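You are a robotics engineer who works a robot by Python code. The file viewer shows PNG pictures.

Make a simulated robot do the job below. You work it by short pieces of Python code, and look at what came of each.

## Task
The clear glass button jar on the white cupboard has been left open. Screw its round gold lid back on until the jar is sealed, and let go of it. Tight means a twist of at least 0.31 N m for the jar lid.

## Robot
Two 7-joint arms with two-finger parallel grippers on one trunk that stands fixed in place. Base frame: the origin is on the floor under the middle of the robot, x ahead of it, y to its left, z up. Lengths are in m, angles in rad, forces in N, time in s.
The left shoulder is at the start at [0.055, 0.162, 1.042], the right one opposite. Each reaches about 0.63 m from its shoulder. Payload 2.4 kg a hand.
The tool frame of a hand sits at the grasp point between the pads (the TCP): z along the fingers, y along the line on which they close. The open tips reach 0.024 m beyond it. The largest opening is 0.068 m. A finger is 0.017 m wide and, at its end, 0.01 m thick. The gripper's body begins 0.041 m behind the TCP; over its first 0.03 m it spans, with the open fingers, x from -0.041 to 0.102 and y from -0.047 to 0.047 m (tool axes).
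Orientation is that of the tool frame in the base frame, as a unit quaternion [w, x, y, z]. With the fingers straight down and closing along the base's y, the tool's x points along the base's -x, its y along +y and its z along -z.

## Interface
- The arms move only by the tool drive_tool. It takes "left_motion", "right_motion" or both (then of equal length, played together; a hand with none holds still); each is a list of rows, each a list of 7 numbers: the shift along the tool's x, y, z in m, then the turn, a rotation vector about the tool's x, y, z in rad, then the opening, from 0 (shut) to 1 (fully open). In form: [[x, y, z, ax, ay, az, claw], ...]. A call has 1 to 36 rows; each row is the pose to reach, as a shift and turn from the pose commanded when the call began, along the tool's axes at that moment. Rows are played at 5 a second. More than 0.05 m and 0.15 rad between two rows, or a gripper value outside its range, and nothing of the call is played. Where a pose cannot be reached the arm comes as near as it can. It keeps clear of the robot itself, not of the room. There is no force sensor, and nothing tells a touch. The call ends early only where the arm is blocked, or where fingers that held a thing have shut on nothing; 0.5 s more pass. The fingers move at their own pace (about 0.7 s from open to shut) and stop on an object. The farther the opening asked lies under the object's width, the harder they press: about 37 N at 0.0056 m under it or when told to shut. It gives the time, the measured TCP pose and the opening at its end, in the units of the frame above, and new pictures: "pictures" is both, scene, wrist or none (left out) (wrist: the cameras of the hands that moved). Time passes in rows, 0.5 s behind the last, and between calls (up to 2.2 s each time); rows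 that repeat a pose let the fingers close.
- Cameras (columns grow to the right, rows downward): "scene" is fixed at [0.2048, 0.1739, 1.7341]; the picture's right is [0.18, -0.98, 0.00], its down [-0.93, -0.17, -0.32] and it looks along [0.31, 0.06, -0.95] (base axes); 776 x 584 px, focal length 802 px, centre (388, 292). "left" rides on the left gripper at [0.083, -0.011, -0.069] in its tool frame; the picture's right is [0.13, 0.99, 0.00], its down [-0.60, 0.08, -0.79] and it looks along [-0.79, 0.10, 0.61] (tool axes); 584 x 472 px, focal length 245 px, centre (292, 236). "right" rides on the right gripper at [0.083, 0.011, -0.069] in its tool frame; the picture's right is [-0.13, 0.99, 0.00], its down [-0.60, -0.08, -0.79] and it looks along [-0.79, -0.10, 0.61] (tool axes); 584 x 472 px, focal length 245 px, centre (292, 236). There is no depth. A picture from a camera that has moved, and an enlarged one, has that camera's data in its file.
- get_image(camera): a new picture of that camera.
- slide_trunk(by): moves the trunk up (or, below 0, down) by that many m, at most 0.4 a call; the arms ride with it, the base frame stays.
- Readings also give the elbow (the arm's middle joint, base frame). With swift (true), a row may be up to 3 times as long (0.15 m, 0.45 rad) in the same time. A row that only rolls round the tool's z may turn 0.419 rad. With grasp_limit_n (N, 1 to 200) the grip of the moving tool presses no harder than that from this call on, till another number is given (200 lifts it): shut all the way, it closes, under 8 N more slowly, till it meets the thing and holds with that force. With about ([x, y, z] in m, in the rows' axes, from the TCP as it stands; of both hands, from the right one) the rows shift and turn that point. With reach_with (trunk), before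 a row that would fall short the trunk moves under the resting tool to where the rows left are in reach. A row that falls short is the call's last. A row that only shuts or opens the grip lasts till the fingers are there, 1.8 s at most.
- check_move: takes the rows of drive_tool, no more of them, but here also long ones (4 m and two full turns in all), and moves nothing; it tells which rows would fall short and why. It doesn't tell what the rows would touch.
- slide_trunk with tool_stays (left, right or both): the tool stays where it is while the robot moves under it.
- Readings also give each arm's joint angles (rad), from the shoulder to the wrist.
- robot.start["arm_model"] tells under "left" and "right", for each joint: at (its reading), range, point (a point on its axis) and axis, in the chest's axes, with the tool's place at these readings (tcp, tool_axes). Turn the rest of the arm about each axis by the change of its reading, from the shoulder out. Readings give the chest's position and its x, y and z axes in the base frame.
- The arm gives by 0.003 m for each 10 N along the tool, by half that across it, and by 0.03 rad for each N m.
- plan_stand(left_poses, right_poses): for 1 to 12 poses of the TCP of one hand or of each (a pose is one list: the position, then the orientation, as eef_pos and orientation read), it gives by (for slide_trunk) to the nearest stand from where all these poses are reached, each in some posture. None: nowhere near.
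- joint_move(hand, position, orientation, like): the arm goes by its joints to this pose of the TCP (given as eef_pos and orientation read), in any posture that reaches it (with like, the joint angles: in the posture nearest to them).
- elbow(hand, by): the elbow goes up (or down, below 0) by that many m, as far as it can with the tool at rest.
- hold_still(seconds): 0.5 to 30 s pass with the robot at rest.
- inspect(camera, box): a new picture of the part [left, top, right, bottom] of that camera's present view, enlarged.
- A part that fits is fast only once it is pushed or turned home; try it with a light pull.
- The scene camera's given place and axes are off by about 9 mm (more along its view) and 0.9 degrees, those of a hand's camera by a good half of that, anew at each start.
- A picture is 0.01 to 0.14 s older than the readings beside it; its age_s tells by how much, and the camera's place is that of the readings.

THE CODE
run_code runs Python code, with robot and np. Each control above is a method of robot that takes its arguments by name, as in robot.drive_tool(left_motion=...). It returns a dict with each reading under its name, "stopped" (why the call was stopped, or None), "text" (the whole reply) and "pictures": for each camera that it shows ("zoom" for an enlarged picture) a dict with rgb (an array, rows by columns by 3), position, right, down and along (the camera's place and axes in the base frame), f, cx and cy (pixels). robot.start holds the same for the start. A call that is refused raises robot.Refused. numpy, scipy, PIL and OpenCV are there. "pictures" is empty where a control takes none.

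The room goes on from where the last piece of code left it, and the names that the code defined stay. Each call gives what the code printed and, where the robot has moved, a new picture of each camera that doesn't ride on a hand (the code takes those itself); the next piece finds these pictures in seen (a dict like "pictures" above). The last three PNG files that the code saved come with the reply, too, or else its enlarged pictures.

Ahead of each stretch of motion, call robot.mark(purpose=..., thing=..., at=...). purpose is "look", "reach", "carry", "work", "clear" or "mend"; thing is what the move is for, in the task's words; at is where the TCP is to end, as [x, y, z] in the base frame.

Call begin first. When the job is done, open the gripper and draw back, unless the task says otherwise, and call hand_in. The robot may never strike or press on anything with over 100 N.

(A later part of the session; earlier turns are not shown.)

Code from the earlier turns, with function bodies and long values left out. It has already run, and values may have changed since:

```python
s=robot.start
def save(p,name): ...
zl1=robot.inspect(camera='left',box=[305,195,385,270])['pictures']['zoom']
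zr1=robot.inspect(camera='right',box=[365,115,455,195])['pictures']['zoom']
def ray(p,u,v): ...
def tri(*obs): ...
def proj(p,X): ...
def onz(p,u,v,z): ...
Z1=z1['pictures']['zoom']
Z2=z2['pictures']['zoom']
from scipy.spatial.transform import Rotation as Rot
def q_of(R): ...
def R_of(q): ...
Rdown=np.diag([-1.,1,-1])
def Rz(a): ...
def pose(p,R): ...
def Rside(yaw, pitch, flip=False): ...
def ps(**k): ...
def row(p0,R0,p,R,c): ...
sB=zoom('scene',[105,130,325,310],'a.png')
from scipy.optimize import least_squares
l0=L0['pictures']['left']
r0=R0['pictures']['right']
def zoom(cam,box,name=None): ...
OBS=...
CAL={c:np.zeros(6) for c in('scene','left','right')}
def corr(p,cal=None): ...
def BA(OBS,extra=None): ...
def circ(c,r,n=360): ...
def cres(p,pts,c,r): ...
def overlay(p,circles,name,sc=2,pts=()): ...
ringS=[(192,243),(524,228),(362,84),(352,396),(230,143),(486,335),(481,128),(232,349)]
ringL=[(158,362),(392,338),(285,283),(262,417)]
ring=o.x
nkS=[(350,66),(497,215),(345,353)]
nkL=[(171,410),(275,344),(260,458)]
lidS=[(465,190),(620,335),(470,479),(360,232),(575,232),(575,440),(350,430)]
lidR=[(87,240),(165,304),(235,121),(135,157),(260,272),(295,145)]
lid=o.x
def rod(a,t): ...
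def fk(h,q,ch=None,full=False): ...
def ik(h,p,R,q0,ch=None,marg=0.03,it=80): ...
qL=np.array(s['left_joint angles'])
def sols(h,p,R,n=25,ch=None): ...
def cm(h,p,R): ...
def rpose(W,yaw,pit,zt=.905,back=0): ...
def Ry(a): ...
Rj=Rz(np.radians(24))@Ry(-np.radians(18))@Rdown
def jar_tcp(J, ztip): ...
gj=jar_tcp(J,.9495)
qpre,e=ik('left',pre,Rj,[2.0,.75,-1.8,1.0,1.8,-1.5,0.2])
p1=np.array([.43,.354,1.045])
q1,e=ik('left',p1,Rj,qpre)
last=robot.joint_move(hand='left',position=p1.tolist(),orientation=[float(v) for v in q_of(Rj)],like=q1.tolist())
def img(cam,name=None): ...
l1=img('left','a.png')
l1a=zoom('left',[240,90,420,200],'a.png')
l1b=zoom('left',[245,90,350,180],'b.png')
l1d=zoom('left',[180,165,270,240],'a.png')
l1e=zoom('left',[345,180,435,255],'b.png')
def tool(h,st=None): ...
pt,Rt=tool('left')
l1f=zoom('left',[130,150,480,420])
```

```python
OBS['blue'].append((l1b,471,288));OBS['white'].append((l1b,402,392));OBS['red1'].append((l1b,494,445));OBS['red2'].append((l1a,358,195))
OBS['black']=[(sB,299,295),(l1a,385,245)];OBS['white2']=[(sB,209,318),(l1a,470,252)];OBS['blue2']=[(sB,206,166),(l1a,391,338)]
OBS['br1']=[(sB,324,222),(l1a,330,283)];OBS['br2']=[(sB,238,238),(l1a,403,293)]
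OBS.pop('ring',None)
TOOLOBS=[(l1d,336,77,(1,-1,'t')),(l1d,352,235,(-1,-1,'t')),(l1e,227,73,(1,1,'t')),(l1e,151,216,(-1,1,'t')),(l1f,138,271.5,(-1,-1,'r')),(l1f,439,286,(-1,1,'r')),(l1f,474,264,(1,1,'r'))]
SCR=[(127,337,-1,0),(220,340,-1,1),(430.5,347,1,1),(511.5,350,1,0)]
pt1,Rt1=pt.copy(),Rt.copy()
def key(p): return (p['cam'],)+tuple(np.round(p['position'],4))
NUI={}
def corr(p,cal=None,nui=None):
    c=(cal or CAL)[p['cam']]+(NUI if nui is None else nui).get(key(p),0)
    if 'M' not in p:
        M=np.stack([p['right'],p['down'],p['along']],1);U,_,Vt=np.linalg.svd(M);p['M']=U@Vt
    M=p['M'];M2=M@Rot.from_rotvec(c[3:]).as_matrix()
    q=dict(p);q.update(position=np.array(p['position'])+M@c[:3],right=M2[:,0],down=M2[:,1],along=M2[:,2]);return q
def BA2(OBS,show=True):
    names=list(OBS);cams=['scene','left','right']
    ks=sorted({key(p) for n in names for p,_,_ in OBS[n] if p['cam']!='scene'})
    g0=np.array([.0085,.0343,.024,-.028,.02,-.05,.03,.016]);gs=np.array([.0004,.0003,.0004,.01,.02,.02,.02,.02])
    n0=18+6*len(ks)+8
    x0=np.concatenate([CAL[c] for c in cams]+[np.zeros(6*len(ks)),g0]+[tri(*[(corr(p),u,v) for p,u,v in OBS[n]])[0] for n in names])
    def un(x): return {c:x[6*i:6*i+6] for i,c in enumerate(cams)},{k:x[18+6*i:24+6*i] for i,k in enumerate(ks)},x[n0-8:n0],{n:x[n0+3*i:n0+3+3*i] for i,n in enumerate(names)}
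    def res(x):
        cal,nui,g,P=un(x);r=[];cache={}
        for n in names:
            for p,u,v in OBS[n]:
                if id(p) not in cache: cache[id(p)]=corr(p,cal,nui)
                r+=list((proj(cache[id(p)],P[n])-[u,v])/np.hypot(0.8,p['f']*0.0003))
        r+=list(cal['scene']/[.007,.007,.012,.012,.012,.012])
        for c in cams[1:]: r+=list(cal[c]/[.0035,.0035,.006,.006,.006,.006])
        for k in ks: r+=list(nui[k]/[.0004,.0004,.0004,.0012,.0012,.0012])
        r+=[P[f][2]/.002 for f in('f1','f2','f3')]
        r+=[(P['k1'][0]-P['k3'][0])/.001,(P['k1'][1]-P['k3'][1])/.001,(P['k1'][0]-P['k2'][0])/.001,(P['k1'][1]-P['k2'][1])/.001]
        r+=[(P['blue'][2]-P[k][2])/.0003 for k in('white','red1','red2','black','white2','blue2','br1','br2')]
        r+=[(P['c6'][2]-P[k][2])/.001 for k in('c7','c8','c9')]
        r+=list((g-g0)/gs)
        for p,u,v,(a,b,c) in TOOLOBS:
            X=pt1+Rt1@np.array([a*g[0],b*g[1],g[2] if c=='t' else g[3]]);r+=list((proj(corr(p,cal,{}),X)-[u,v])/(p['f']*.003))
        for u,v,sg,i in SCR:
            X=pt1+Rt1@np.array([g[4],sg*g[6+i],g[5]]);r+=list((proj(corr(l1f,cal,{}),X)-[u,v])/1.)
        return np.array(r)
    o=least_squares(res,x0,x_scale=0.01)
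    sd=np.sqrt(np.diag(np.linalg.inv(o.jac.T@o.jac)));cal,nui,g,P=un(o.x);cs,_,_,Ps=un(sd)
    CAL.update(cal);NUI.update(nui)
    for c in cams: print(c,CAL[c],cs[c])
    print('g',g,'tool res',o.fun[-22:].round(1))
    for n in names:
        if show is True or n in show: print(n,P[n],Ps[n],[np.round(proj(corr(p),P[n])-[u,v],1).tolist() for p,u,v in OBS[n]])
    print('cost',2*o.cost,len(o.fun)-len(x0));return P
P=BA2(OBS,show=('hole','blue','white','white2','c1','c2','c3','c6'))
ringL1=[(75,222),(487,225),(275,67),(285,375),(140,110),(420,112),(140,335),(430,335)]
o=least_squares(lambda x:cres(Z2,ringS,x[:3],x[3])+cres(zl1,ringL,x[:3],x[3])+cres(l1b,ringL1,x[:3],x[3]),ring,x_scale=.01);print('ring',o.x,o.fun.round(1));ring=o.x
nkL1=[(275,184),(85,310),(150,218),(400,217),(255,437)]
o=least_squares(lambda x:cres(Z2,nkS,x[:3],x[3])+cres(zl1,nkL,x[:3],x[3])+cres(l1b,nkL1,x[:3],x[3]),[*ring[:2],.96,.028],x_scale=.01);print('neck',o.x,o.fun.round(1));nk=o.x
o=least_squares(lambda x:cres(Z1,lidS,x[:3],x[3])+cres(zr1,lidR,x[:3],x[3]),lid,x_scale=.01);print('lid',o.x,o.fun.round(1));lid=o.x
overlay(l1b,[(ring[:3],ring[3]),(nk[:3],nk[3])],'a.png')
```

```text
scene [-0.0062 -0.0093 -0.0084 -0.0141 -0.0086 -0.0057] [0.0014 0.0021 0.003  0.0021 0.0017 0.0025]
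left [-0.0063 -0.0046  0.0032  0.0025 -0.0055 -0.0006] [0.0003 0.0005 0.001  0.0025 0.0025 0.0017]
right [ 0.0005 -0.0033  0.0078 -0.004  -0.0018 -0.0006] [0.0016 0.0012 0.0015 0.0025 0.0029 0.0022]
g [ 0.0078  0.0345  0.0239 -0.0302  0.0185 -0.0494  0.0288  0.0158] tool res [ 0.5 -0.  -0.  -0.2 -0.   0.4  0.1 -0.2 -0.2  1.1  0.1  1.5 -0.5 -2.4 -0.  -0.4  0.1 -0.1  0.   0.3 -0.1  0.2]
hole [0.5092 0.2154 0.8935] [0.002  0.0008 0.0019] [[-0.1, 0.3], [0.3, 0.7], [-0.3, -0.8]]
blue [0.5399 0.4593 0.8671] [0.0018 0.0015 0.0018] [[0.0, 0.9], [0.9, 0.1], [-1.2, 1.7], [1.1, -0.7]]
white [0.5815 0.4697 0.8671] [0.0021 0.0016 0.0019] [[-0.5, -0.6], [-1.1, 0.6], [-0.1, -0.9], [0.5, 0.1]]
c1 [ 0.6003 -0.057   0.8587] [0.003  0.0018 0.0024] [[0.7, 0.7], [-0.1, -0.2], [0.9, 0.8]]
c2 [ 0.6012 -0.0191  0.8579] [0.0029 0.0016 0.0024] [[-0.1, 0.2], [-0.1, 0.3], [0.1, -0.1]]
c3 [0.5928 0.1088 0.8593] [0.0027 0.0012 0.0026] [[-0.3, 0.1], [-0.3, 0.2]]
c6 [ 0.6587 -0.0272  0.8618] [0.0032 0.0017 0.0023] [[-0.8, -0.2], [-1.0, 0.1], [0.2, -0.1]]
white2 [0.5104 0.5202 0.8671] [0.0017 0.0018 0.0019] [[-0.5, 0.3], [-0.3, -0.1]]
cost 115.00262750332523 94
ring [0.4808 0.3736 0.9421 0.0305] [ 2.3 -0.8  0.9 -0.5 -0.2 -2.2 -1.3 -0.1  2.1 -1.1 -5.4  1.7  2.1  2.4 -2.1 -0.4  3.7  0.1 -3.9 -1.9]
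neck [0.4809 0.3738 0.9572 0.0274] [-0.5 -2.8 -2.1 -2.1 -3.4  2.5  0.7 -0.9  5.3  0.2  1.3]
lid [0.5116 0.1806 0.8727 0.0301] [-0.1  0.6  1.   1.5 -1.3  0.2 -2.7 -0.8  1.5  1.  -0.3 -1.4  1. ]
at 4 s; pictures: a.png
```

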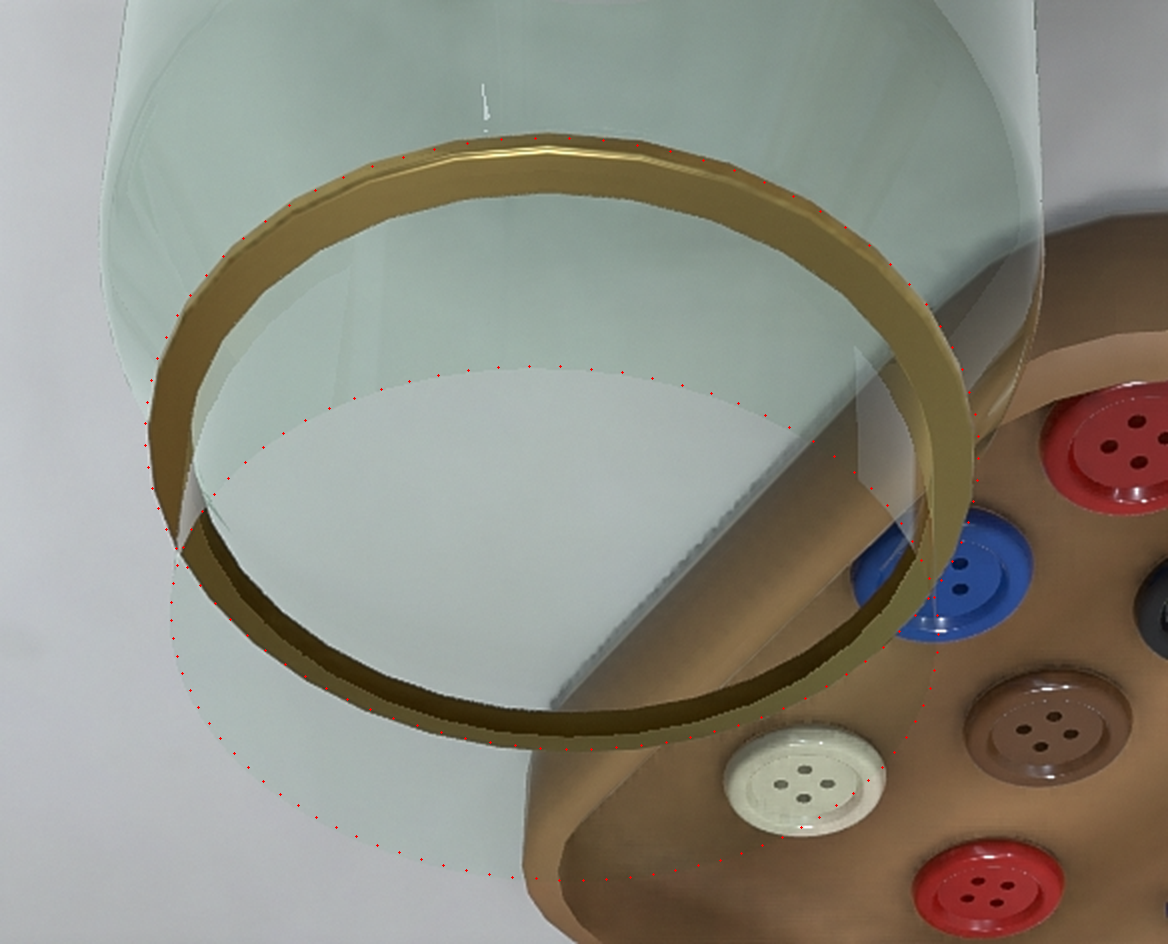

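```python
from scipy.spatial.transform import Slerp
from scipy.interpolate import PchipInterpolator
CMD={'left':[p1.copy(),Rj.copy(),1.],'right':[np.array(s['right_eef_pos']),Rdown.copy(),1.]}
def path(h,wps,ns,ease=True):
    # waypoints (p,R,claw), ns rows for each leg; smooth through them
    pts=[CMD[h]]+list(wps);T=np.r_[0,np.cumsum(ns)].astype(float);N=int(T[-1])
    u=np.arange(1,N+1)/N
    t=(0.5*u+0.5*(3*u**2-2*u**3))*N if ease else u*N
    t=np.clip(t,0,N)
    pp=PchipInterpolator(T,np.array([np.asarray(w[0],float) for w in pts]))(t)
    RR=Slerp(T,Rot.from_matrix(np.array([w[1] for w in pts])))(t).as_matrix()
    cc=np.interp(t,T,[w[2] for w in pts])
    return [(a,b,c) for a,b,c in zip(pp,RR,cc)]
def rows(h,ps_): return [row(CMD[h][0],CMD[h][1],p,R,c) for p,R,c in ps_]
def chk(**k): return robot.check_move(**{h+'_motion':rows(h,v) for h,v in k.items()})['text']
def rep(st=None):
    st=st or last
    print('t',st['time'],'stopped',st['stopped'])
    for h in('left','right'):
        p,R=tool(h,st);print(h,p,'err',p-CMD[h][0],Rot.from_matrix(R@CMD[h][1].T).as_rotvec(),'gap',st[h+'_finger_gap'],st[h+'_joint angles'])
def go(left=None,right=None,**kw):
    global last
    k={h:v for h,v in(('left',left),('right',right)) if v}
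    last=robot.drive_tool(**{h+'_motion':rows(h,v) for h,v in k.items()},**kw)
    for h,v in k.items(): CMD[h]=[np.array(v[-1][0],float),v[-1][1].copy(),v[-1][2]]
    rep()
    if last['stopped'] or 'short' in last['text']: print(last['text'])
    return last
J=np.array([.4808,.3737]);W=np.array([.460,.279])
gj=jar_tcp(J,.9473)
pa=path('left',[(gj-.03*Rj[:,2],Rj,1),(gj,Rj,1)],[4,4])
print(chk(left=pa))
go(left=pa)
l2=zoom('left',[190,90,430,290])
overlay(l2,[(ring[:3],ring[3]),(nk[:3],nk[3])],'a.png')
```

```text
every row is in reach
t 5.8 stopped None
left [0.4769 0.3723 0.9702] err [ 0.0015  0.001  -0.0002] [ 0.001   0.0002 -0.0005] gap 0.0679 [2.053, 0.967, -1.761, 1.079, 1.536, -1.463, 0.518]
right [0.3263 0.0327 1.1751] err [0.0003 0.0004 0.0003] [-0.002  0.     0.   ] gap 0.068 [2.646, -0.072, -1.778, 0.799, -0.688, 2.012, -2.162]
at 6 s; pictures: scene, a.png
```

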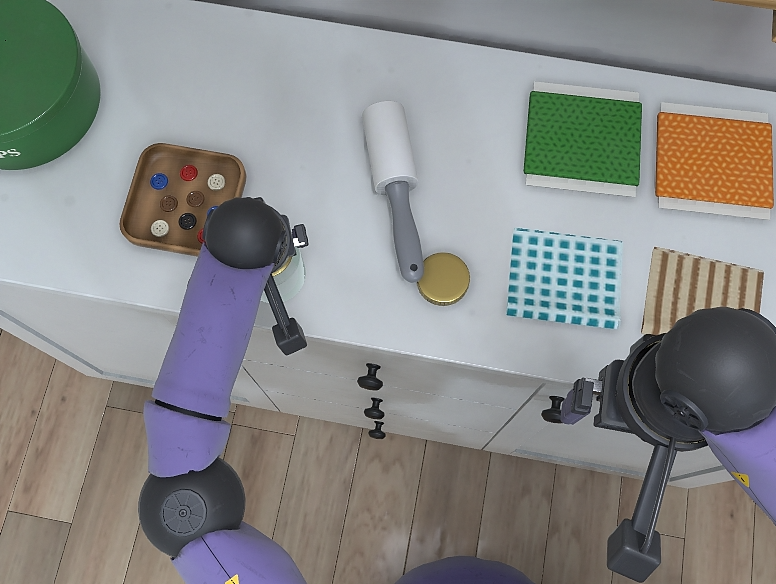

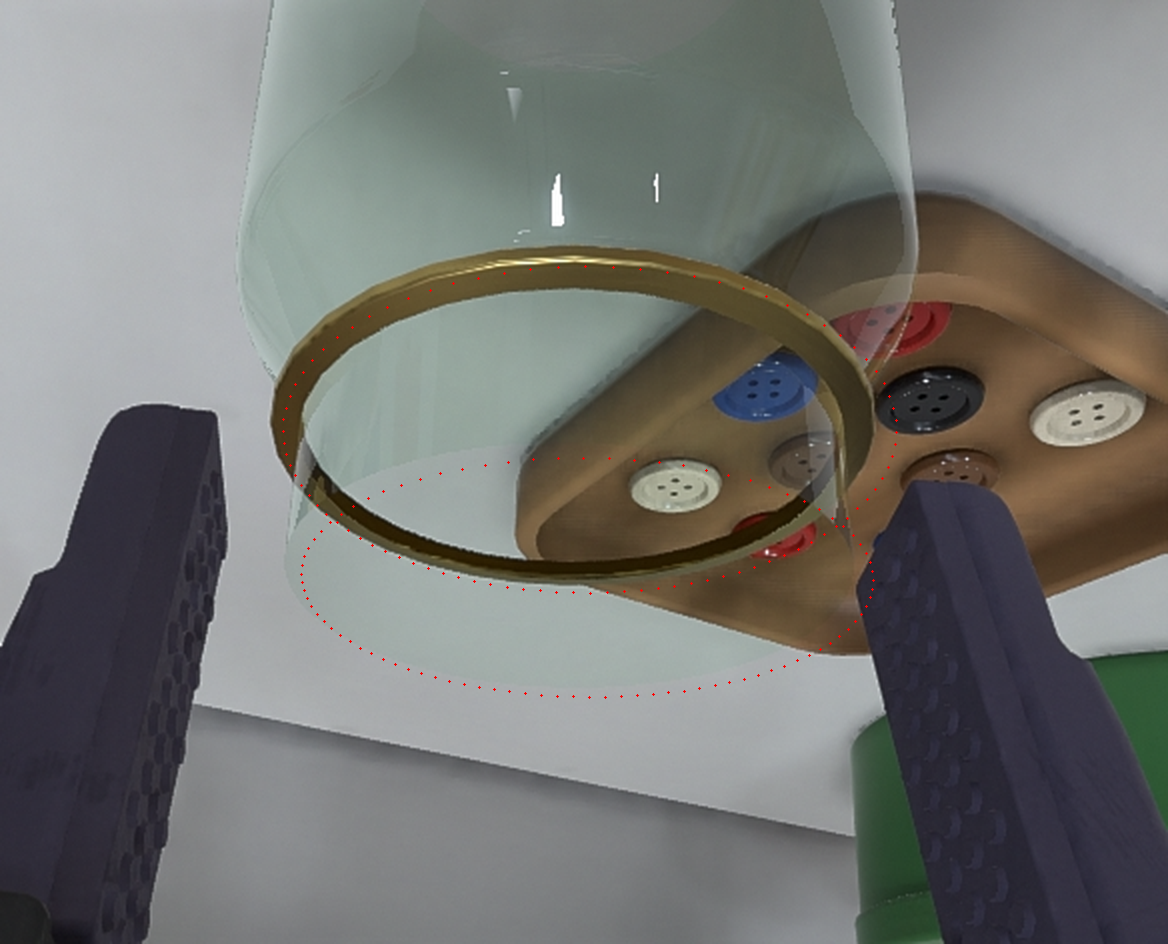

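```python
ringL2=[(272/2,415/2),(875/2,415/2),(570/2,245/2),(560/2,585/2),(380/2,284/2),(770/2,286/2),(380/2,543/2),(740/2,555/2)]
o=least_squares(lambda x:cres(l2,ringL2,x[:3],.0307),ring[:3],x_scale=.01);print('ring',o.x,o.fun.round(1))
nkL2=[(285/2,555/2),(560/2,443/2),(570/2,688/2),(400/2,467/2),(400/2,660/2),(750/2,660/2)]
o2=least_squares(lambda x:cres(l2,nkL2,x[:3],.0276),nk[:3],x_scale=.01);print('neck',o2.x,o2.fun.round(1))
pt,Rt=tool('left');print(Rt.T@(o.x-pt),Rt.T@(o2.x-pt))
print({n:(proj(corr(l2),P[n])*2).round(0) for n in('white','blue','black','white2')})
```

```text
ring [0.4821 0.3725 0.9401] [ 1.7  1.7 -1.3 -2.5 -0.2 -0.8 -0.7 -0.5]
neck [0.4829 0.3729 0.9554] [-0.2 -0.7 -0.7  0.7  0.2  0.5]
[ 0.0047 -0.0019  0.0302] [-0.0009 -0.0019  0.0158]
{'white': array([682., 492.]), 'blue': array([774., 393.]), 'black': array([938., 409.]), 'white2': array([1097.,  421.])}
at 6 s; pictures: none, as the robot has not moved
```

```python
g2=gj+Rj@np.array([0,-.0018,0])+[0,0,-.0015]
go(left=[(g2,Rj,1),(g2,Rj,0)],grasp_limit_n=25)
l3=zoom('left',[190,90,430,290],'a.png')
```

```text
t 7.2 stopped None
left [0.4766 0.3696 0.9683] err [ 0.0004 -0.0001 -0.0006] [-0.0003  0.0063 -0.0007] gap 0.0536 [2.047, 0.96, -1.759, 1.073, 1.539, -1.464, 0.518]
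right [0.3264 0.0327 1.1751] err [0.0004 0.0004 0.0003] [-0.002  0.     0.   ] gap 0.068 [2.646, -0.073, -1.778, 0.798, -0.688, 2.012, -2.162]
at 7 s; pictures: scene, a.png
```

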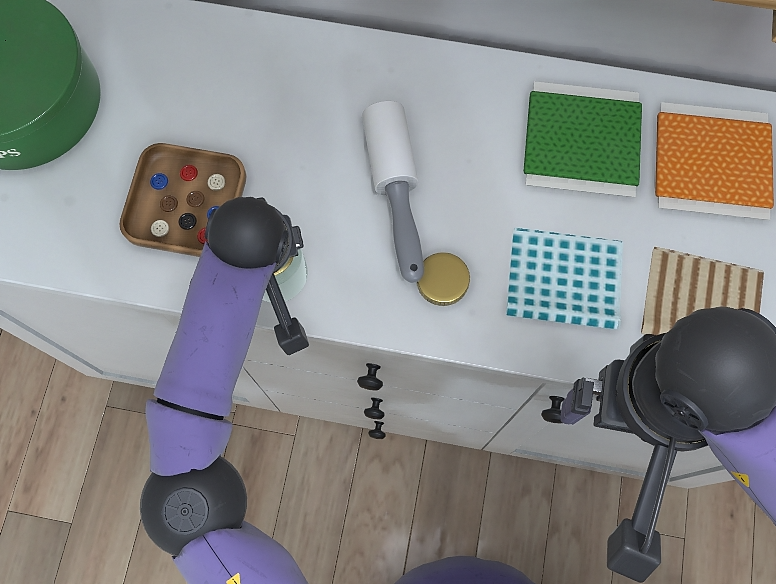

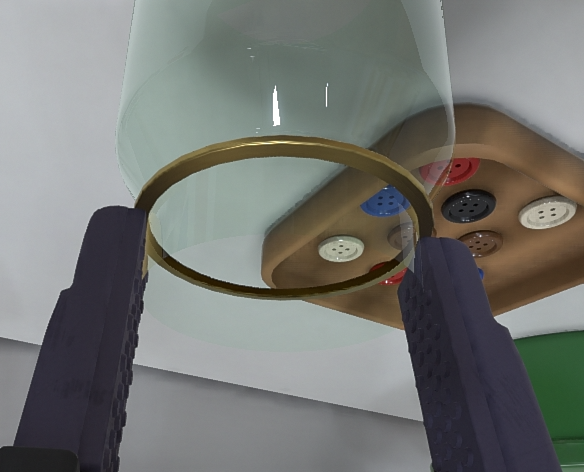

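```python
d=np.array([W[0]-.4815,W[1]-.372,0]);gw=g2+d+[0,0,.0002]
robot.mark(purpose='carry',thing='button jar',at=gw.tolist())
pa=path('left',[(g2+d*.06+[0,0,.012],Rj,0),(g2+d*.5+[0,0,.018],Rj,0),(gw-d*.02+[0,0,.009],Rj,0),(gw,Rj,0)],[2,3,3,2])
print(chk(left=pa));go(left=pa)
l4=zoom('left',[190,90,430,290],'a.png');l4f=img('left','b.png')
```

```text
every row is in reach
t 9.2 stopped stopped in row 9 (left hand): the held thing left the tool; the commanded pose is now the measured one
left [0.4545 0.2781 0.9741] err [-0.0002  0.0014  0.005 ] [0.0041 0.0049 0.0003] gap 0.042 [2.115, 0.96, -1.785, 1.511, 1.532, -1.522, 0.949]
right [0.3263 0.0328 1.175 ] err [0.0003 0.0005 0.0002] [-0.002  0.     0.   ] gap 0.068 [2.646, -0.073, -1.778, 0.798, -0.688, 2.012, -2.162]
time: 9.2
left_eef_pos: [0.4545, 0.2781, 0.9741]
left_orientation: [0.151, -0.205, 0.966, 0.035]
left_finger_gap: 0.042
left_joint angles: [2.115, 0.96, -1.785, 1.511, 1.532, -1.522, 0.949]
left_elbow: [0.2016, 0.3435, 1.0974]
right_eef_pos: [0.3263, 0.0328, 1.175]
right_orientation: [0.0, 0.0, 1.0, -0.001]
right_finger_gap: 0.068
right_joint angles: [2.646, -0.073, -1.778, 0.798, -0.688, 2.012, -2.162]
right_elbow: [0.2009, -0.1195, 1.2267]
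left joints allow a turn about the tool's z of: [3.84, -1.92]
trunk travel left (down, up): [-0.258, 0.592]
chest position: [0.0401, 0.0018, 1.0452]
chest axes: [[0.9892, -0.0003, -0.1467], [0.0, 1.0, -0.0021], [0.1467, 0.002, 0.9892]]
stopped in row 9 (left hand): the held thing left the tool; the commanded pose is now the measured one
at 10 s; pictures: scene, a.png, b.png
```

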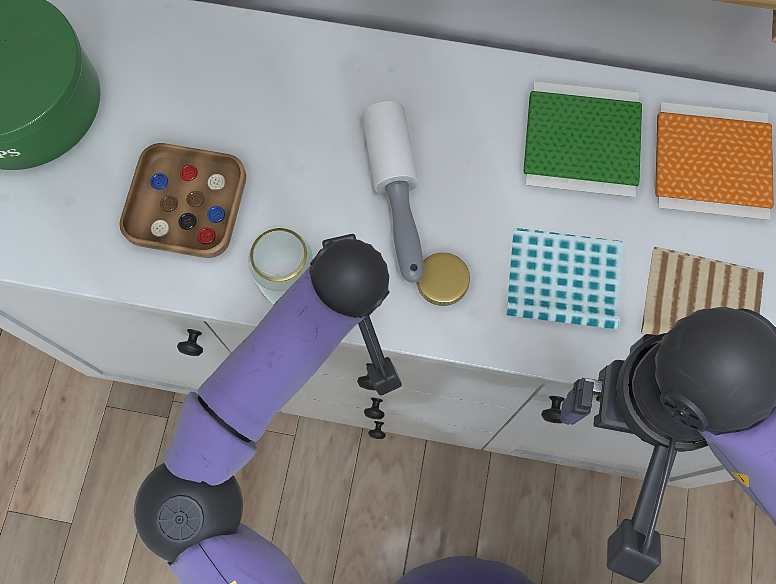

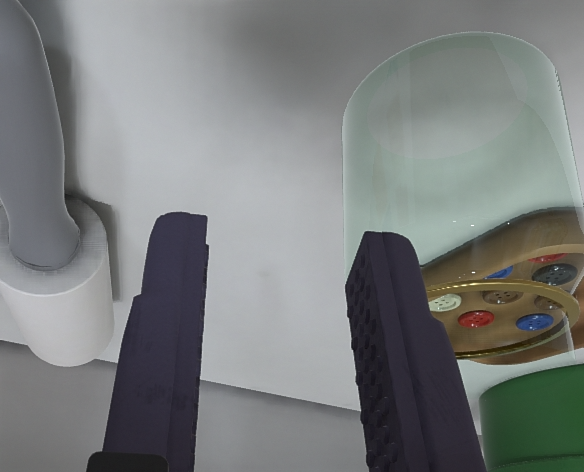

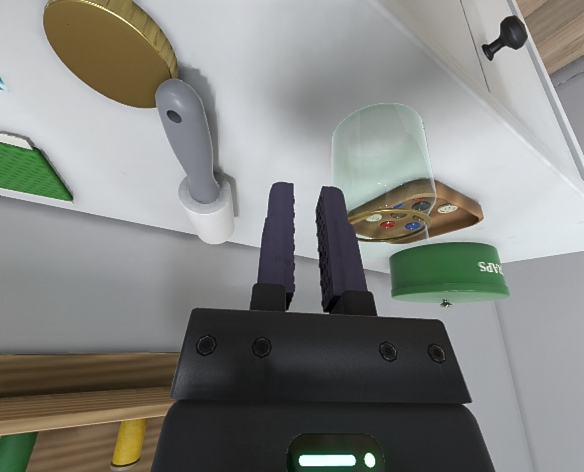

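```python
def Mof(p): corr(p);return p['M']
# nominal camera mount, from the start (robot at rest)
MT={}
for h,p in(('left',l0),('right',r0)):
    a,Ra=tool(h,s);MT[h]=(Ra.T@(p['position']-a),Ra.T@Mof(p));print(h,MT[h][0],MT[h][1].T)
def ptool(p):
    t,M=MT[p['cam']];R=Mof(p)@M.T;return p['position']-R@t,R
for nme,p in(('l1',l1),('l1a',l1a),('l1d',l1d),('l1f',l1f),('l2',l2),('l3',l3),('l4',l4),('l4f',l4f)):
    a,R=ptool(p);print(nme,a,Rot.from_matrix(R@Rj.T).as_rotvec())
print(pt1,Rot.from_matrix(Rt1@Rj.T).as_rotvec())
l5a=zoom('left',[325,170,495,270],'a.png')
l5b=zoom('left',[30,0,230,150],'b.png')
s5=zoom('scene',[220,210,340,310],'c.png')
print(ptool(l5a)[0])
```

```text
left [ 0.0817 -0.0112 -0.0684] [[ 0.1293  0.9916 -0.0003]
 [-0.6032  0.0784 -0.7938]
 [-0.7871  0.1028  0.6082]]
right [ 0.0819  0.0101 -0.0687] [[-0.1297  0.9916 -0.0008]
 [-0.6054 -0.0798 -0.7919]
 [-0.7853 -0.1022  0.6106]]
l1 [0.4289 0.3539 1.0448] [-0.0064  0.0027 -0.0021]
l1a [0.4289 0.3539 1.0448] [-0.0064  0.0027 -0.0021]
l1d [0.4289 0.3539 1.0448] [-0.0064  0.0027 -0.0021]
l1f [0.4289 0.3539 1.0448] [-0.0064  0.0027 -0.0021]
l2 [0.4753 0.3702 0.9693] [-0.0002 -0.0004 -0.0004]
l3 [0.4761 0.3696 0.9685] [-0.0025  0.0058 -0.0015]
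l4 [0.4558 0.2745 0.9735] [-0.0003  0.0059  0.0012]
l4f [0.4537 0.276  0.9734] [-0.0007  0.0013  0.0014]
[0.4301 0.3534 1.0438] [-0.0055  0.0009  0.0006]
[0.4541 0.2754 0.9733]
at 10 s; pictures: a.png, b.png, c.png
```

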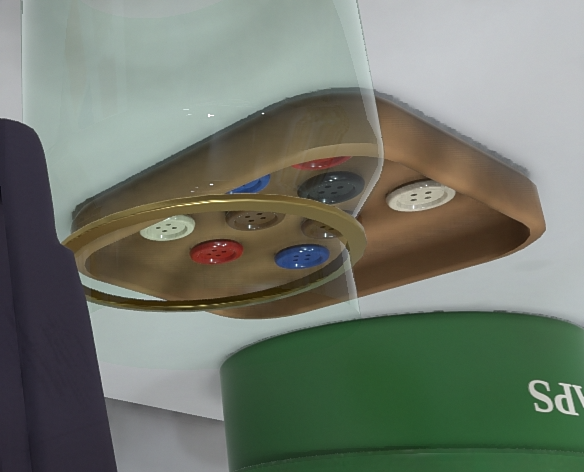

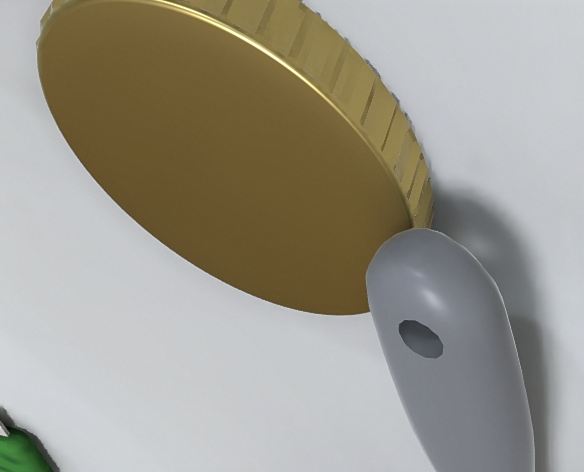

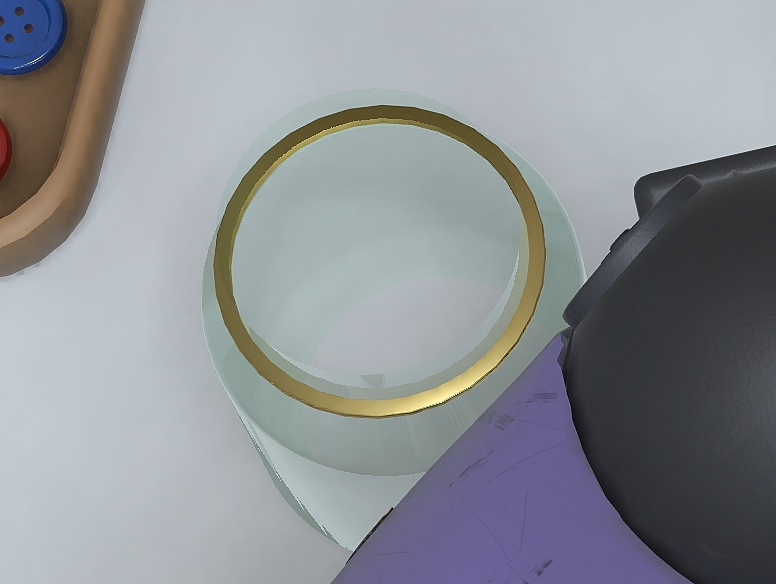

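```python
def orth(M): U,_,Vt=np.linalg.svd(M);return U@Vt
MT['left']=(np.array([.0827,-.011,-.0688]),orth(np.array([[.1295,.9916,0],[-.6043,.079,-.7928],[-.7862,.1026,.6094]]).T))
MT['right']=(np.array([.0827,.011,-.0688]),orth(np.array([[-.1295,.9916,0],[-.6043,-.079,-.7928],[-.7862,-.1026,.6094]]).T))
pt1,Rt1=ptool(l1d)
OBS['white']+=[(l2,674/2,488/2),(l3,341,250),(l5a,167,230)];OBS['black']+=[(l2,931/2,403/2),(l3,469,208),(l5a,332,190)]
OBS['white2']+=[(l2,1089/2,416/2),(l3,549,214),(l5a,421,198)];OBS['blue']+=[(l2,766/2,388/2),(l3,387,200)]
OBS['red1']+=[(l5a,217,254)];OBS['blue2']+=[(l5a,303,259)];OBS['br1']+=[(l5a,253,219)];OBS['hole']+=[(l5b,421,339)]
import inspect as _i
def BA2(OBS,show=True):
    names=list(OBS);cams=['scene','left','right']
    ks=sorted({key(p) for n in names for p,_,_ in OBS[n] if p['cam']!='scene'})
    g0=np.array([.0082,.0343,.024,-.028,.02,-.05,.03,.016]);gs=np.array([.0004,.0003,.0004,.01,.02,.02,.02,.02])
    n0=18+6*len(ks)+8
    x0=np.concatenate([CAL[c] for c in cams]+[np.zeros(6*len(ks)),g0]+[tri(*[(corr(p),u,v) for p,u,v in OBS[n]])[0] for n in names])
    def un(x): return {c:x[6*i:6*i+6] for i,c in enumerate(cams)},{k:x[18+6*i:24+6*i] for i,k in enumerate(ks)},x[n0-8:n0],{n:x[n0+3*i:n0+3+3*i] for i,n in enumerate(names)}
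    def res(x):
        cal,nui,g,P=un(x);r=[];cache={}
        for n in names:
            for p,u,v in OBS[n]:
                if id(p) not in cache: cache[id(p)]=corr(p,cal,nui)
                r+=list((proj(cache[id(p)],P[n])-[u,v])/np.hypot(0.8,p['f']*0.0003))
        r+=list(cal['scene']/[.007,.007,.012,.012,.012,.012])
        for c in cams[1:]: r+=list(cal[c]/[.0035,.0035,.006,.006,.006,.006])
        for k in ks: r+=list(nui[k]/[.0007,.0007,.0007,.002,.002,.002])
        r+=[P[f][2]/.002 for f in('f1','f2','f3')]
        r+=[(P['k1'][0]-P['k3'][0])/.001,(P['k1'][1]-P['k3'][1])/.001,(P['k1'][0]-P['k2'][0])/.001,(P['k1'][1]-P['k2'][1])/.001]
        r+=[(P['blue'][2]-P[k][2])/.0003 for k in('white','red1','red2','black','white2','blue2','br1','br2')]
        r+=[(P['c6'][2]-P[k][2])/.001 for k in('c7','c8','c9')]
        r+=list((g-g0)/gs)
        for p,u,v,(a,b,c) in TOOLOBS:
            X=pt1+Rt1@np.array([a*g[0],b*g[1],g[2] if c=='t' else g[3]]);r+=list((proj(corr(p,cal,{}),X)-[u,v])/(p['f']*.003))
        for u,v,sg,i in SCR:
            X=pt1+Rt1@np.array([g[4],sg*g[6+i],g[5]]);r+=list((proj(corr(l1f,cal,{}),X)-[u,v])/1.)
        return np.array(r)
    o=least_squares(res,x0,x_scale=0.01)
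    sd=np.sqrt(np.diag(np.linalg.inv(o.jac.T@o.jac)));cal,nui,g,P=un(o.x);cs,_,_,Ps=un(sd)
    CAL.update(cal);NUI.update(nui)
    for c in cams: print(c,CAL[c],cs[c])
    print('g',g,'tool res',o.fun[-22:].round(1))
    for n in names:
        if show is True or n in show: print(n,P[n],Ps[n],[np.round(proj(corr(p),P[n])-[u,v],1).tolist() for p,u,v in OBS[n]])
    print('cost',2*o.cost,len(o.fun)-len(x0));return P
P=BA2(OBS,show=('hole','white','c2','c3'))
for k in NUI: print(k[1:],NUI[k])
def fit(obs,x0,r=None,z=None):
    def un(x): return np.array([x[0],x[1],x[2] if z is None else z]),(x[3] if r is None else r)
    o=least_squares(lambda x:sum([cres(p,pts,*un(x)) for p,pts in obs],[]),x0,x_scale=.01);c,rr=un(o.x);print('  ',c,round(rr,4),'rms',np.sqrt(np.mean(o.fun**2)).round(1));return np.r_[c,rr]
print('ring first');ring=fit([(Z2,ringS),(zl1,ringL),(l1b,ringL1),(l2,ringL2)],ring)
print('neck first');nk=fit([(Z2,nkS),(zl1,nkL),(l1b,nkL1),(l2,nkL2)],nk)
print('ring gripped');r3=fit([(l3,[(285,136),(282,300),(435,225),(137,205),(190,154),(385,157),(190,279),(370,287)])],ring,r=ring[3])
a,R=ptool(l3);print('   in tool',R.T@(r3[:3]-a))
print('ring now');r5=fit([(s5,[(214,262),(546,250),(384,105),(376,417)]),(l5a,[(367,242),(235,194),(180,310)])],ring)
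lidL=[(37,58),(340,315),(160,238),(80,158),(250,291),(390,170)]
print('lid');lid=fit([(Z1,lidS),(zr1,lidR),(l5b,lidL)],lid)
```

```text
scene [-0.0068 -0.0101 -0.0094 -0.0143 -0.0076 -0.0046] [0.0015 0.0017 0.0027 0.0019 0.0016 0.0026]
left [-0.0055 -0.0036  0.0034  0.0022 -0.0065  0.0002] [0.0003 0.0005 0.001  0.0024 0.0026 0.0018]
right [ 0.0007 -0.0023  0.0072 -0.0037 -0.0029 -0.0003] [0.0016 0.0013 0.0017 0.0028 0.0031 0.0026]
g [ 0.0078  0.0344  0.024  -0.03    0.0183 -0.0491  0.0288  0.0158] tool res [ 0.5  0.  -0.1 -0.4  0.   0.6  0.1 -0.2 -0.2  1.   0.2  1.5 -0.5 -2.3 -0.1 -0.4  0.1 -0.1  0.1  0.3 -0.1  0.2]
hole [0.5096 0.2151 0.8945] [0.0015 0.0007 0.0013] [[-0.0, 0.2], [0.4, 0.8], [-0.5, -0.7], [0.1, -0.1]]
white [0.5822 0.4695 0.8678] [0.0015 0.0012 0.0012] [[-0.6, -0.6], [-1.0, 0.6], [-0.1, -0.9], [0.3, 0.2], [0.5, -0.0], [0.0, -0.1], [-0.4, -0.3]]
c2 [ 0.6013 -0.0195  0.8588] [0.0023 0.0014 0.0019] [[-0.1, 0.1], [-0.1, 0.2], [0.1, -0.1]]
c3 [0.593  0.1084 0.8602] [0.0021 0.001  0.0022] [[-0.3, 0.1], [-0.3, 0.2]]
cost 125.76956188773036 124
(np.float64(0.1562), np.float64(0.2561), np.float64(1.1757)) [-0.0003  0.0001 -0.0006  0.0008 -0.0014 -0.0003]
(np.float64(0.3432), np.float64(0.3039), np.float64(1.0852)) [-0.0006 -0.0004  0.0003  0.0005 -0.0003 -0.0012]
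(np.float64(0.244), np.float64(0.0424), np.float64(1.2433)) [ 0.     -0.0001  0.0001 -0.0004 -0.0003 -0.    ]
(np.float64(0.3686), np.float64(0.2249), np.float64(1.0136)) [ 0.0005  0.0001  0.0001 -0.0004  0.0005  0.0014]
(np.float64(0.3896), np.float64(0.3198), np.float64(1.0091)) [ 0.0003  0.0004  0.0001 -0.0008  0.0007  0.0004]
(np.float64(0.3906), np.float64(0.3194), np.float64(1.009)) [-0.0001 -0.0004  0.      0.0007 -0.0003 -0.0004]
ring first
   [0.4818 0.3738 0.9421] 0.0306 rms 2.4
neck first
   [0.4818 0.3739 0.9575] 0.0274 rms 2.2
ring gripped
   [0.4838 0.373  0.9415] 0.0306 rms 1.1
   in tool [0.0014 0.0001 0.0281]
ring now
   [0.4806 0.3581 0.9413] 0.0305 rms 0.8
lid
   [0.5121 0.1803 0.8733] 0.0301 rms 1.2
at 10 s; pictures: none, as the robot has not moved
```

```python
def resync(h,c,p=None,R=None):
    a,b=tool(h);CMD[h]=[a if p is None else np.array(p),b if R is None else R,c]
a,R=ptool(corr(l5a)|{'position':l5a['position']});print(a,Rot.from_matrix(R@Rj.T).as_rotvec())
resync('left',0.,a,Rot.from_rotvec([0.001,0.003,0.001]).as_matrix()@Rj)
J2=np.array([.4808,.3581])
g3=jar_tcp(J2,.9443)
robot.mark(purpose='mend',thing='button jar',at=g3.tolist())
pa=path('left',[(a+[0,.004,.026],Rj,.7),(g3+[-.008,-.02,.036],Rj,1),(g3+[-.004,-.002,.024],Rj,1),(g3,Rj,1)],[3,3,2,4])
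print(chk(left=pa));go(left=pa,grasp_limit_n=200)
l6=zoom('left',[190,90,430,290]);overlay(l6,[(r5[:3],r5[3]),([*r5[:2],.957],.0274)],'a.png')
```

```text
[0.4552 0.2757 0.9734] [-0.002  0.002  0.002]
every row is in reach
t 13.2 stopped None
left [0.4747 0.3571 0.9677] err [-0.0007  0.0014  0.0003] [0.     0.002  0.0034] gap 0.0678 [2.033, 0.974, -1.731, 1.154, 1.515, -1.477, 0.59]
right [0.3263 0.0327 1.1751] err [0.0003 0.0004 0.0003] [-0.002  0.     0.   ] gap 0.068 [2.646, -0.072, -1.778, 0.801, -0.688, 2.012, -2.162]
at 13 s; pictures: scene, a.png
```

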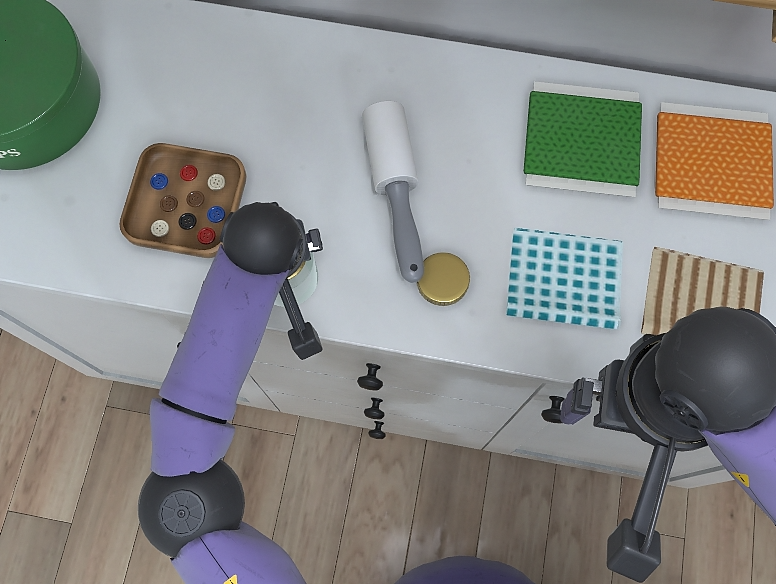

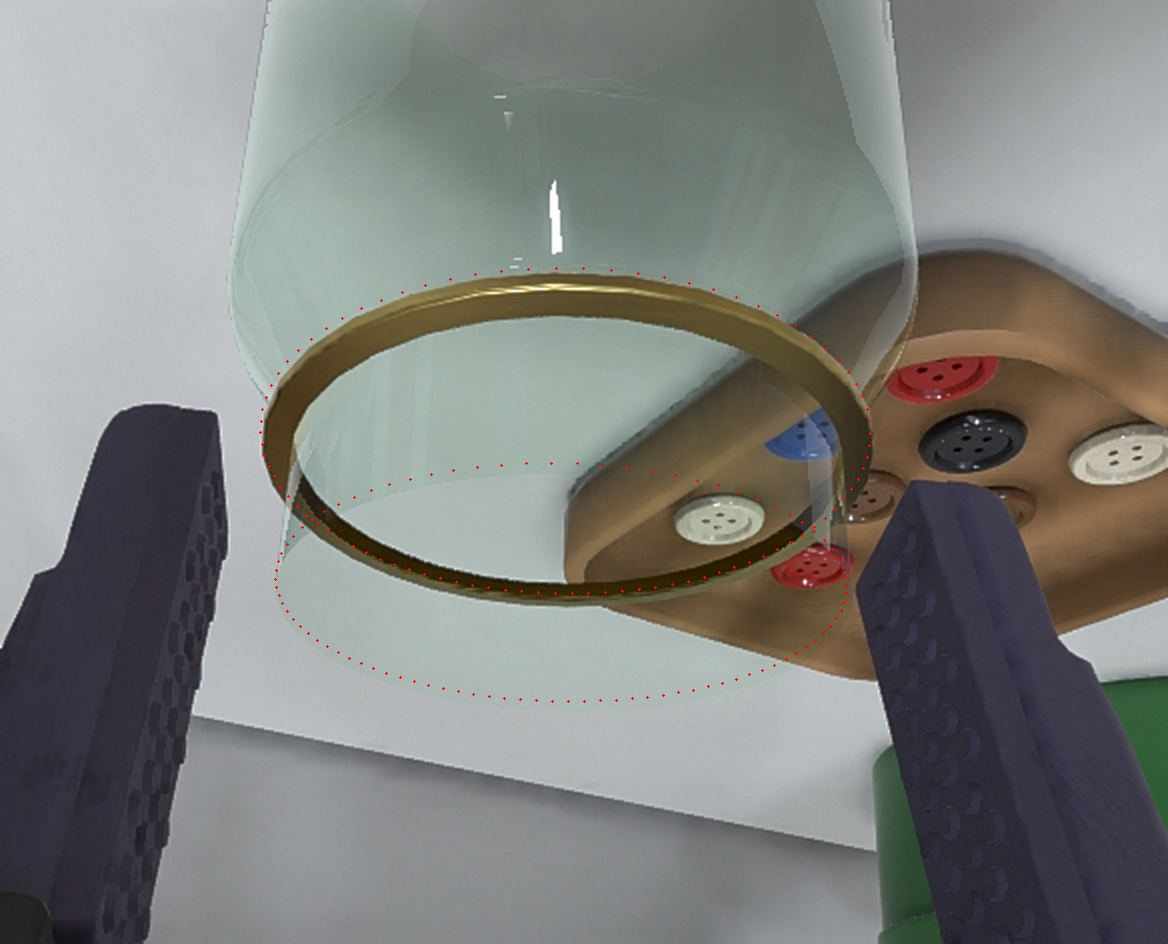

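```python
def intool(p,pts,r,x0):
    c=fit([(p,pts)],x0,r=r);q=corr(p);a,R=ptool(p)
    n=NUI.get(key(p));print('   in tool',R.T@(c[:3]-a));return R.T@(c[:3]-a)
t6=intool(l6,[(131,222),(436,220),(280,136.5),(280,303)],.0306,r5)
g4=g3+Rj@np.array([0,t6[1],0])
go(left=[(g4,Rj,0)])
l7=zoom('left',[190,90,430,290],'a.png')
```

```text
[0.4804 0.3581 0.9423] 0.0306 rms 1.7
   in tool [ 0.002  -0.0003  0.026 ]
t 14.3 stopped None
left [0.4759 0.3569 0.9669] err [ 0.0003  0.0015 -0.0005] [-0.0012 -0.0003  0.0011] gap 0.0539 [2.035, 0.974, -1.73, 1.152, 1.515, -1.477, 0.588]
right [0.3263 0.0327 1.1751] err [0.0003 0.0004 0.0003] [-0.002  0.     0.   ] gap 0.068 [2.646, -0.072, -1.778, 0.799, -0.688, 2.012, -2.162]
at 14 s; pictures: scene, a.png
```

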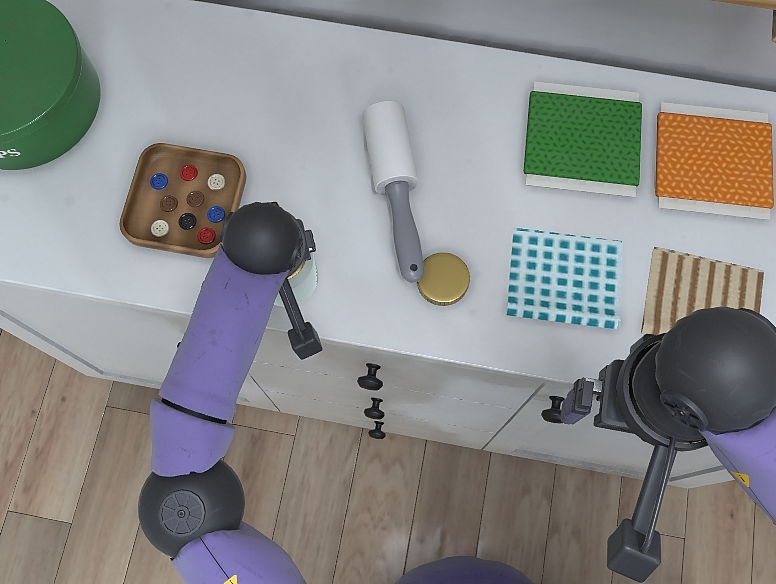

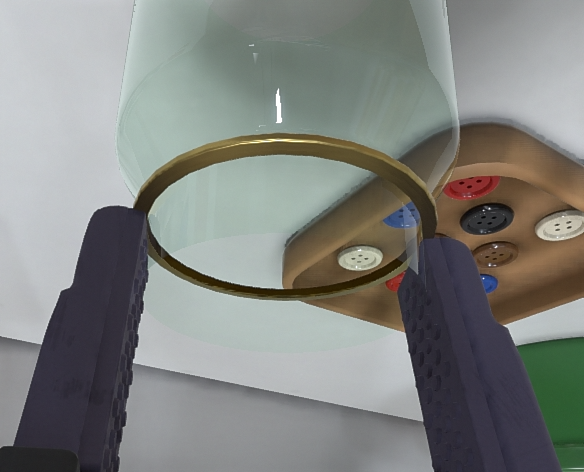

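```python
d=np.array([W[0]-.4806,W[1]-.3581,0]);gw=g4+d
robot.mark(purpose='carry',thing='button jar',at=gw.tolist())
go(left=path('left',[(g4+[0,0,.006],Rj,0)],[2]))
l8=zoom('left',[190,90,430,290],'a.png')
```

```text
t 15.0 stopped None
left [0.4761 0.3567 0.9728] err [ 0.0005  0.0013 -0.0006] [-0.0012 -0.0003  0.0011] gap 0.0533 [2.046, 0.965, -1.724, 1.136, 1.517, -1.492, 0.579]
right [0.3263 0.0327 1.1752] err [0.0003 0.0004 0.0004] [-0.002  0.     0.   ] gap 0.068 [2.648, -0.07, -1.778, 0.803, -0.686, 2.012, -2.161]
at 15 s; pictures: scene, a.png
```

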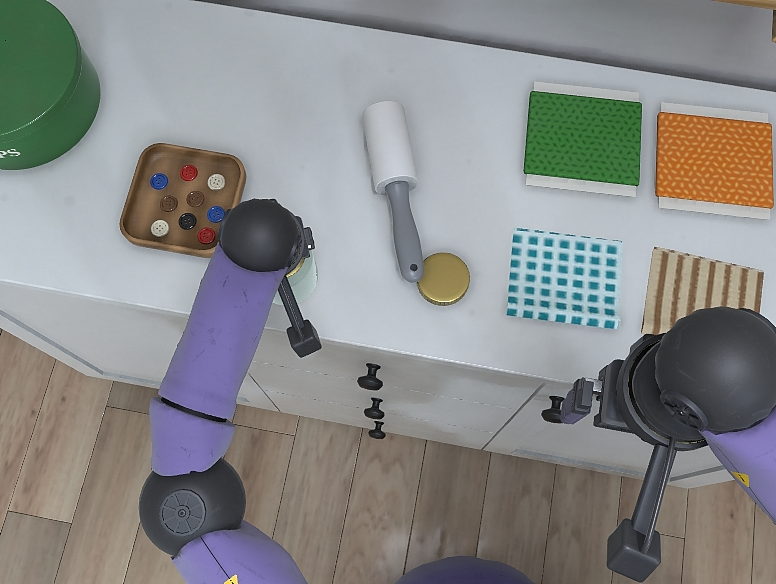

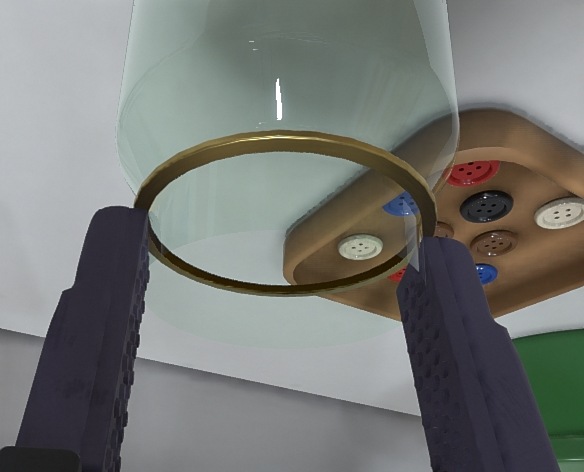

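```python
pa=path('left',[(g4+d*.5+[0,0,.008],Rj,0),(gw+[0,0,.006],Rj,0),(gw+[0,0,.0008],Rj,0)],[3,3,2])
go(left=pa)
l9=zoom('left',[190,90,430,290],'a.png')
```

```text
t 17.1 stopped None
left [0.4554 0.2789 0.9684] err [0.0004 0.0026 0.0002] [-0.0012 -0.0003  0.0011] gap 0.0532 [2.087, 0.974, -1.759, 1.52, 1.513, -1.518, 0.951]
right [0.3263 0.0327 1.1751] err [0.0003 0.0004 0.0003] [-0.002  0.     0.   ] gap 0.068 [2.648, -0.073, -1.778, 0.796, -0.688, 2.014, -2.162]
at 17 s; pictures: scene, a.png
```

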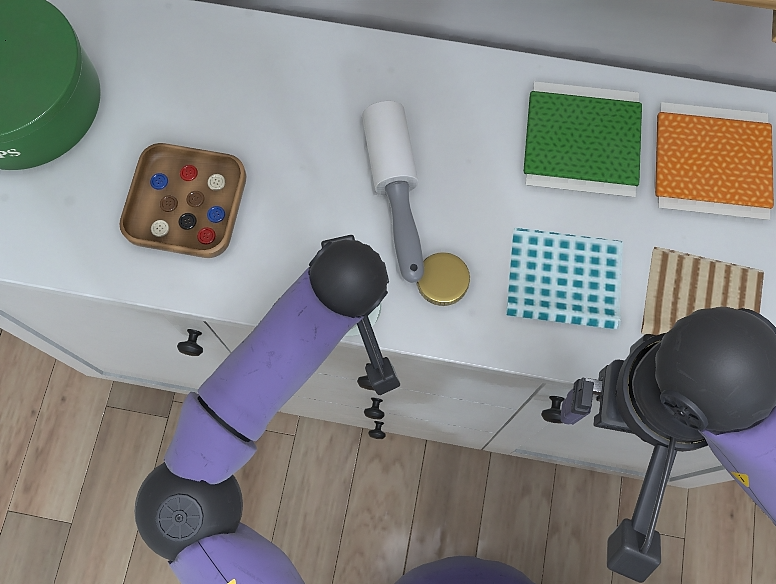

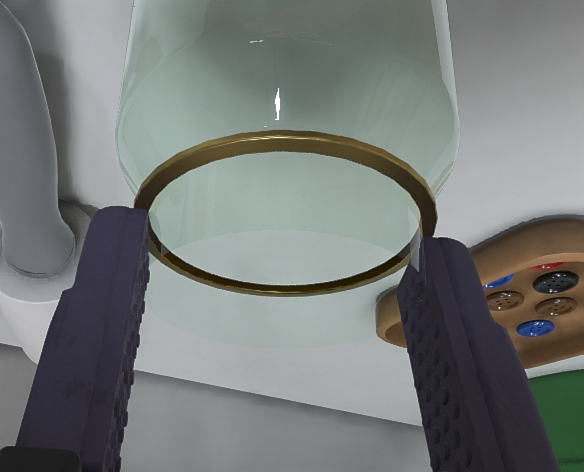

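```python
CMD['left'][0]=CMD['left'][0]+[.0003,.0015,-.0003]
Rlid=Rz(1.35)@Rdown
gl=np.array([lid[0],lid[1],.8858])
c0=CMD['left'][0].copy()
robot.mark(purpose='clear',thing='button jar',at=(c0+[0,0,.028]).tolist())
go(left=[(c0,Rj,1)])
robot.mark(purpose='reach',thing='gold lid',at=gl.tolist())
pa=path('left',[(c0+[0,0,.028],Rj,1),([.488,.215,.992],Ry(-.2)@Rz(.9)@Rdown,1),([.509,.182,.93],Rlid,1)],[3,5,5])
c=chk(left=pa);print(c)
if 'every' in c:
    go(left=pa);l10=img('left','a.png');s10=zoom('scene',[290,230,410,350],'b.png')
```

```text
t 17.8 stopped None
left [0.4551 0.2786 0.9685] err [-0.0002  0.0008  0.0006] [-0.0039  0.0012  0.0028] gap 0.0679 [2.087, 0.974, -1.758, 1.52, 1.515, -1.518, 0.951]
right [0.3263 0.0326 1.175 ] err [0.0003 0.0003 0.0002] [-0.002  0.     0.   ] gap 0.068 [2.646, -0.075, -1.778, 0.794, -0.688, 2.014, -2.162]
every row is in reach
t 21.5 stopped None
left [0.5079 0.1824 0.9298] err [-0.0011  0.0004 -0.0002] [ 0.0003  0.0028 -0.0002] gap 0.0679 [1.887, 0.365, -1.712, 0.681, 1.731, -1.642, 1.66]
right [0.3262 0.0328 1.1751] err [0.0002 0.0005 0.0003] [-0.002  0.     0.   ] gap 0.068 [2.648, -0.079, -1.777, 0.792, -0.686, 2.016, -2.161]
at 22 s; pictures: scene, a.png, b.png
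```

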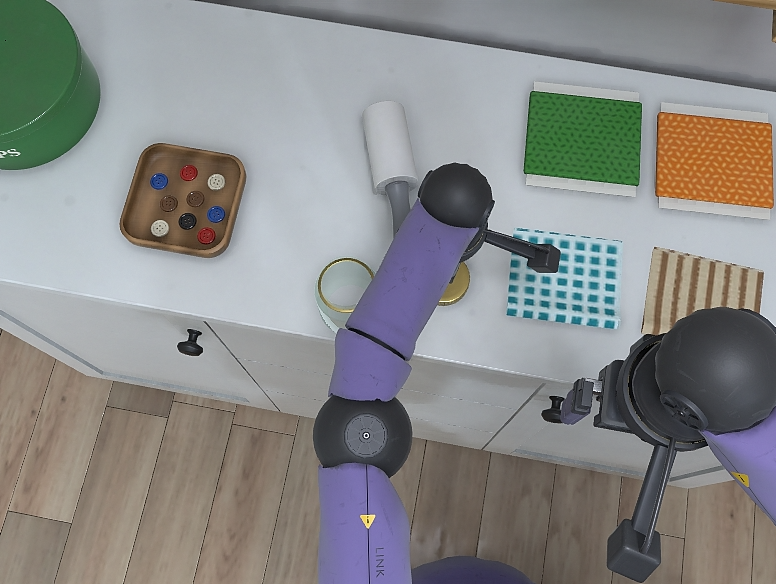

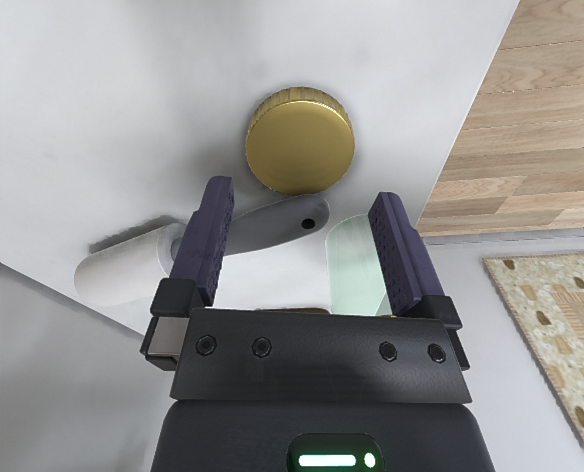

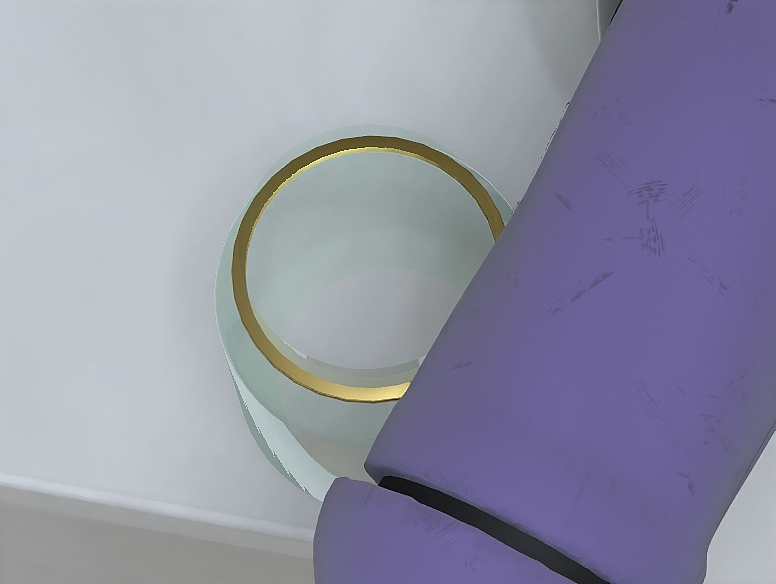

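```python
l11=zoom('left',[225,80,385,240])
OBS['hole'].append((l10,308.3,223.5))
overlay(l11,[(lid[:3],lid[3]),([*lid[:2],.858],lid[3])],'a.png',pts=[P['hole']])
print('jar');rw=fit([(s10,[(232,272),(375,136),(362,402),(273,172),(270,362)])],[.46,.279,.942,.0306],r=.0306,z=.942)
rw9=fit([(l9,[(282,130),(282,296),(437,222),(135,205)])],rw,r=.0306)
```

```text
jar
   [0.4606 0.2794 0.942 ] 0.0306 rms 1.2
   [0.4604 0.2809 0.9399] 0.0306 rms 1.0
at 22 s; pictures: a.png
```

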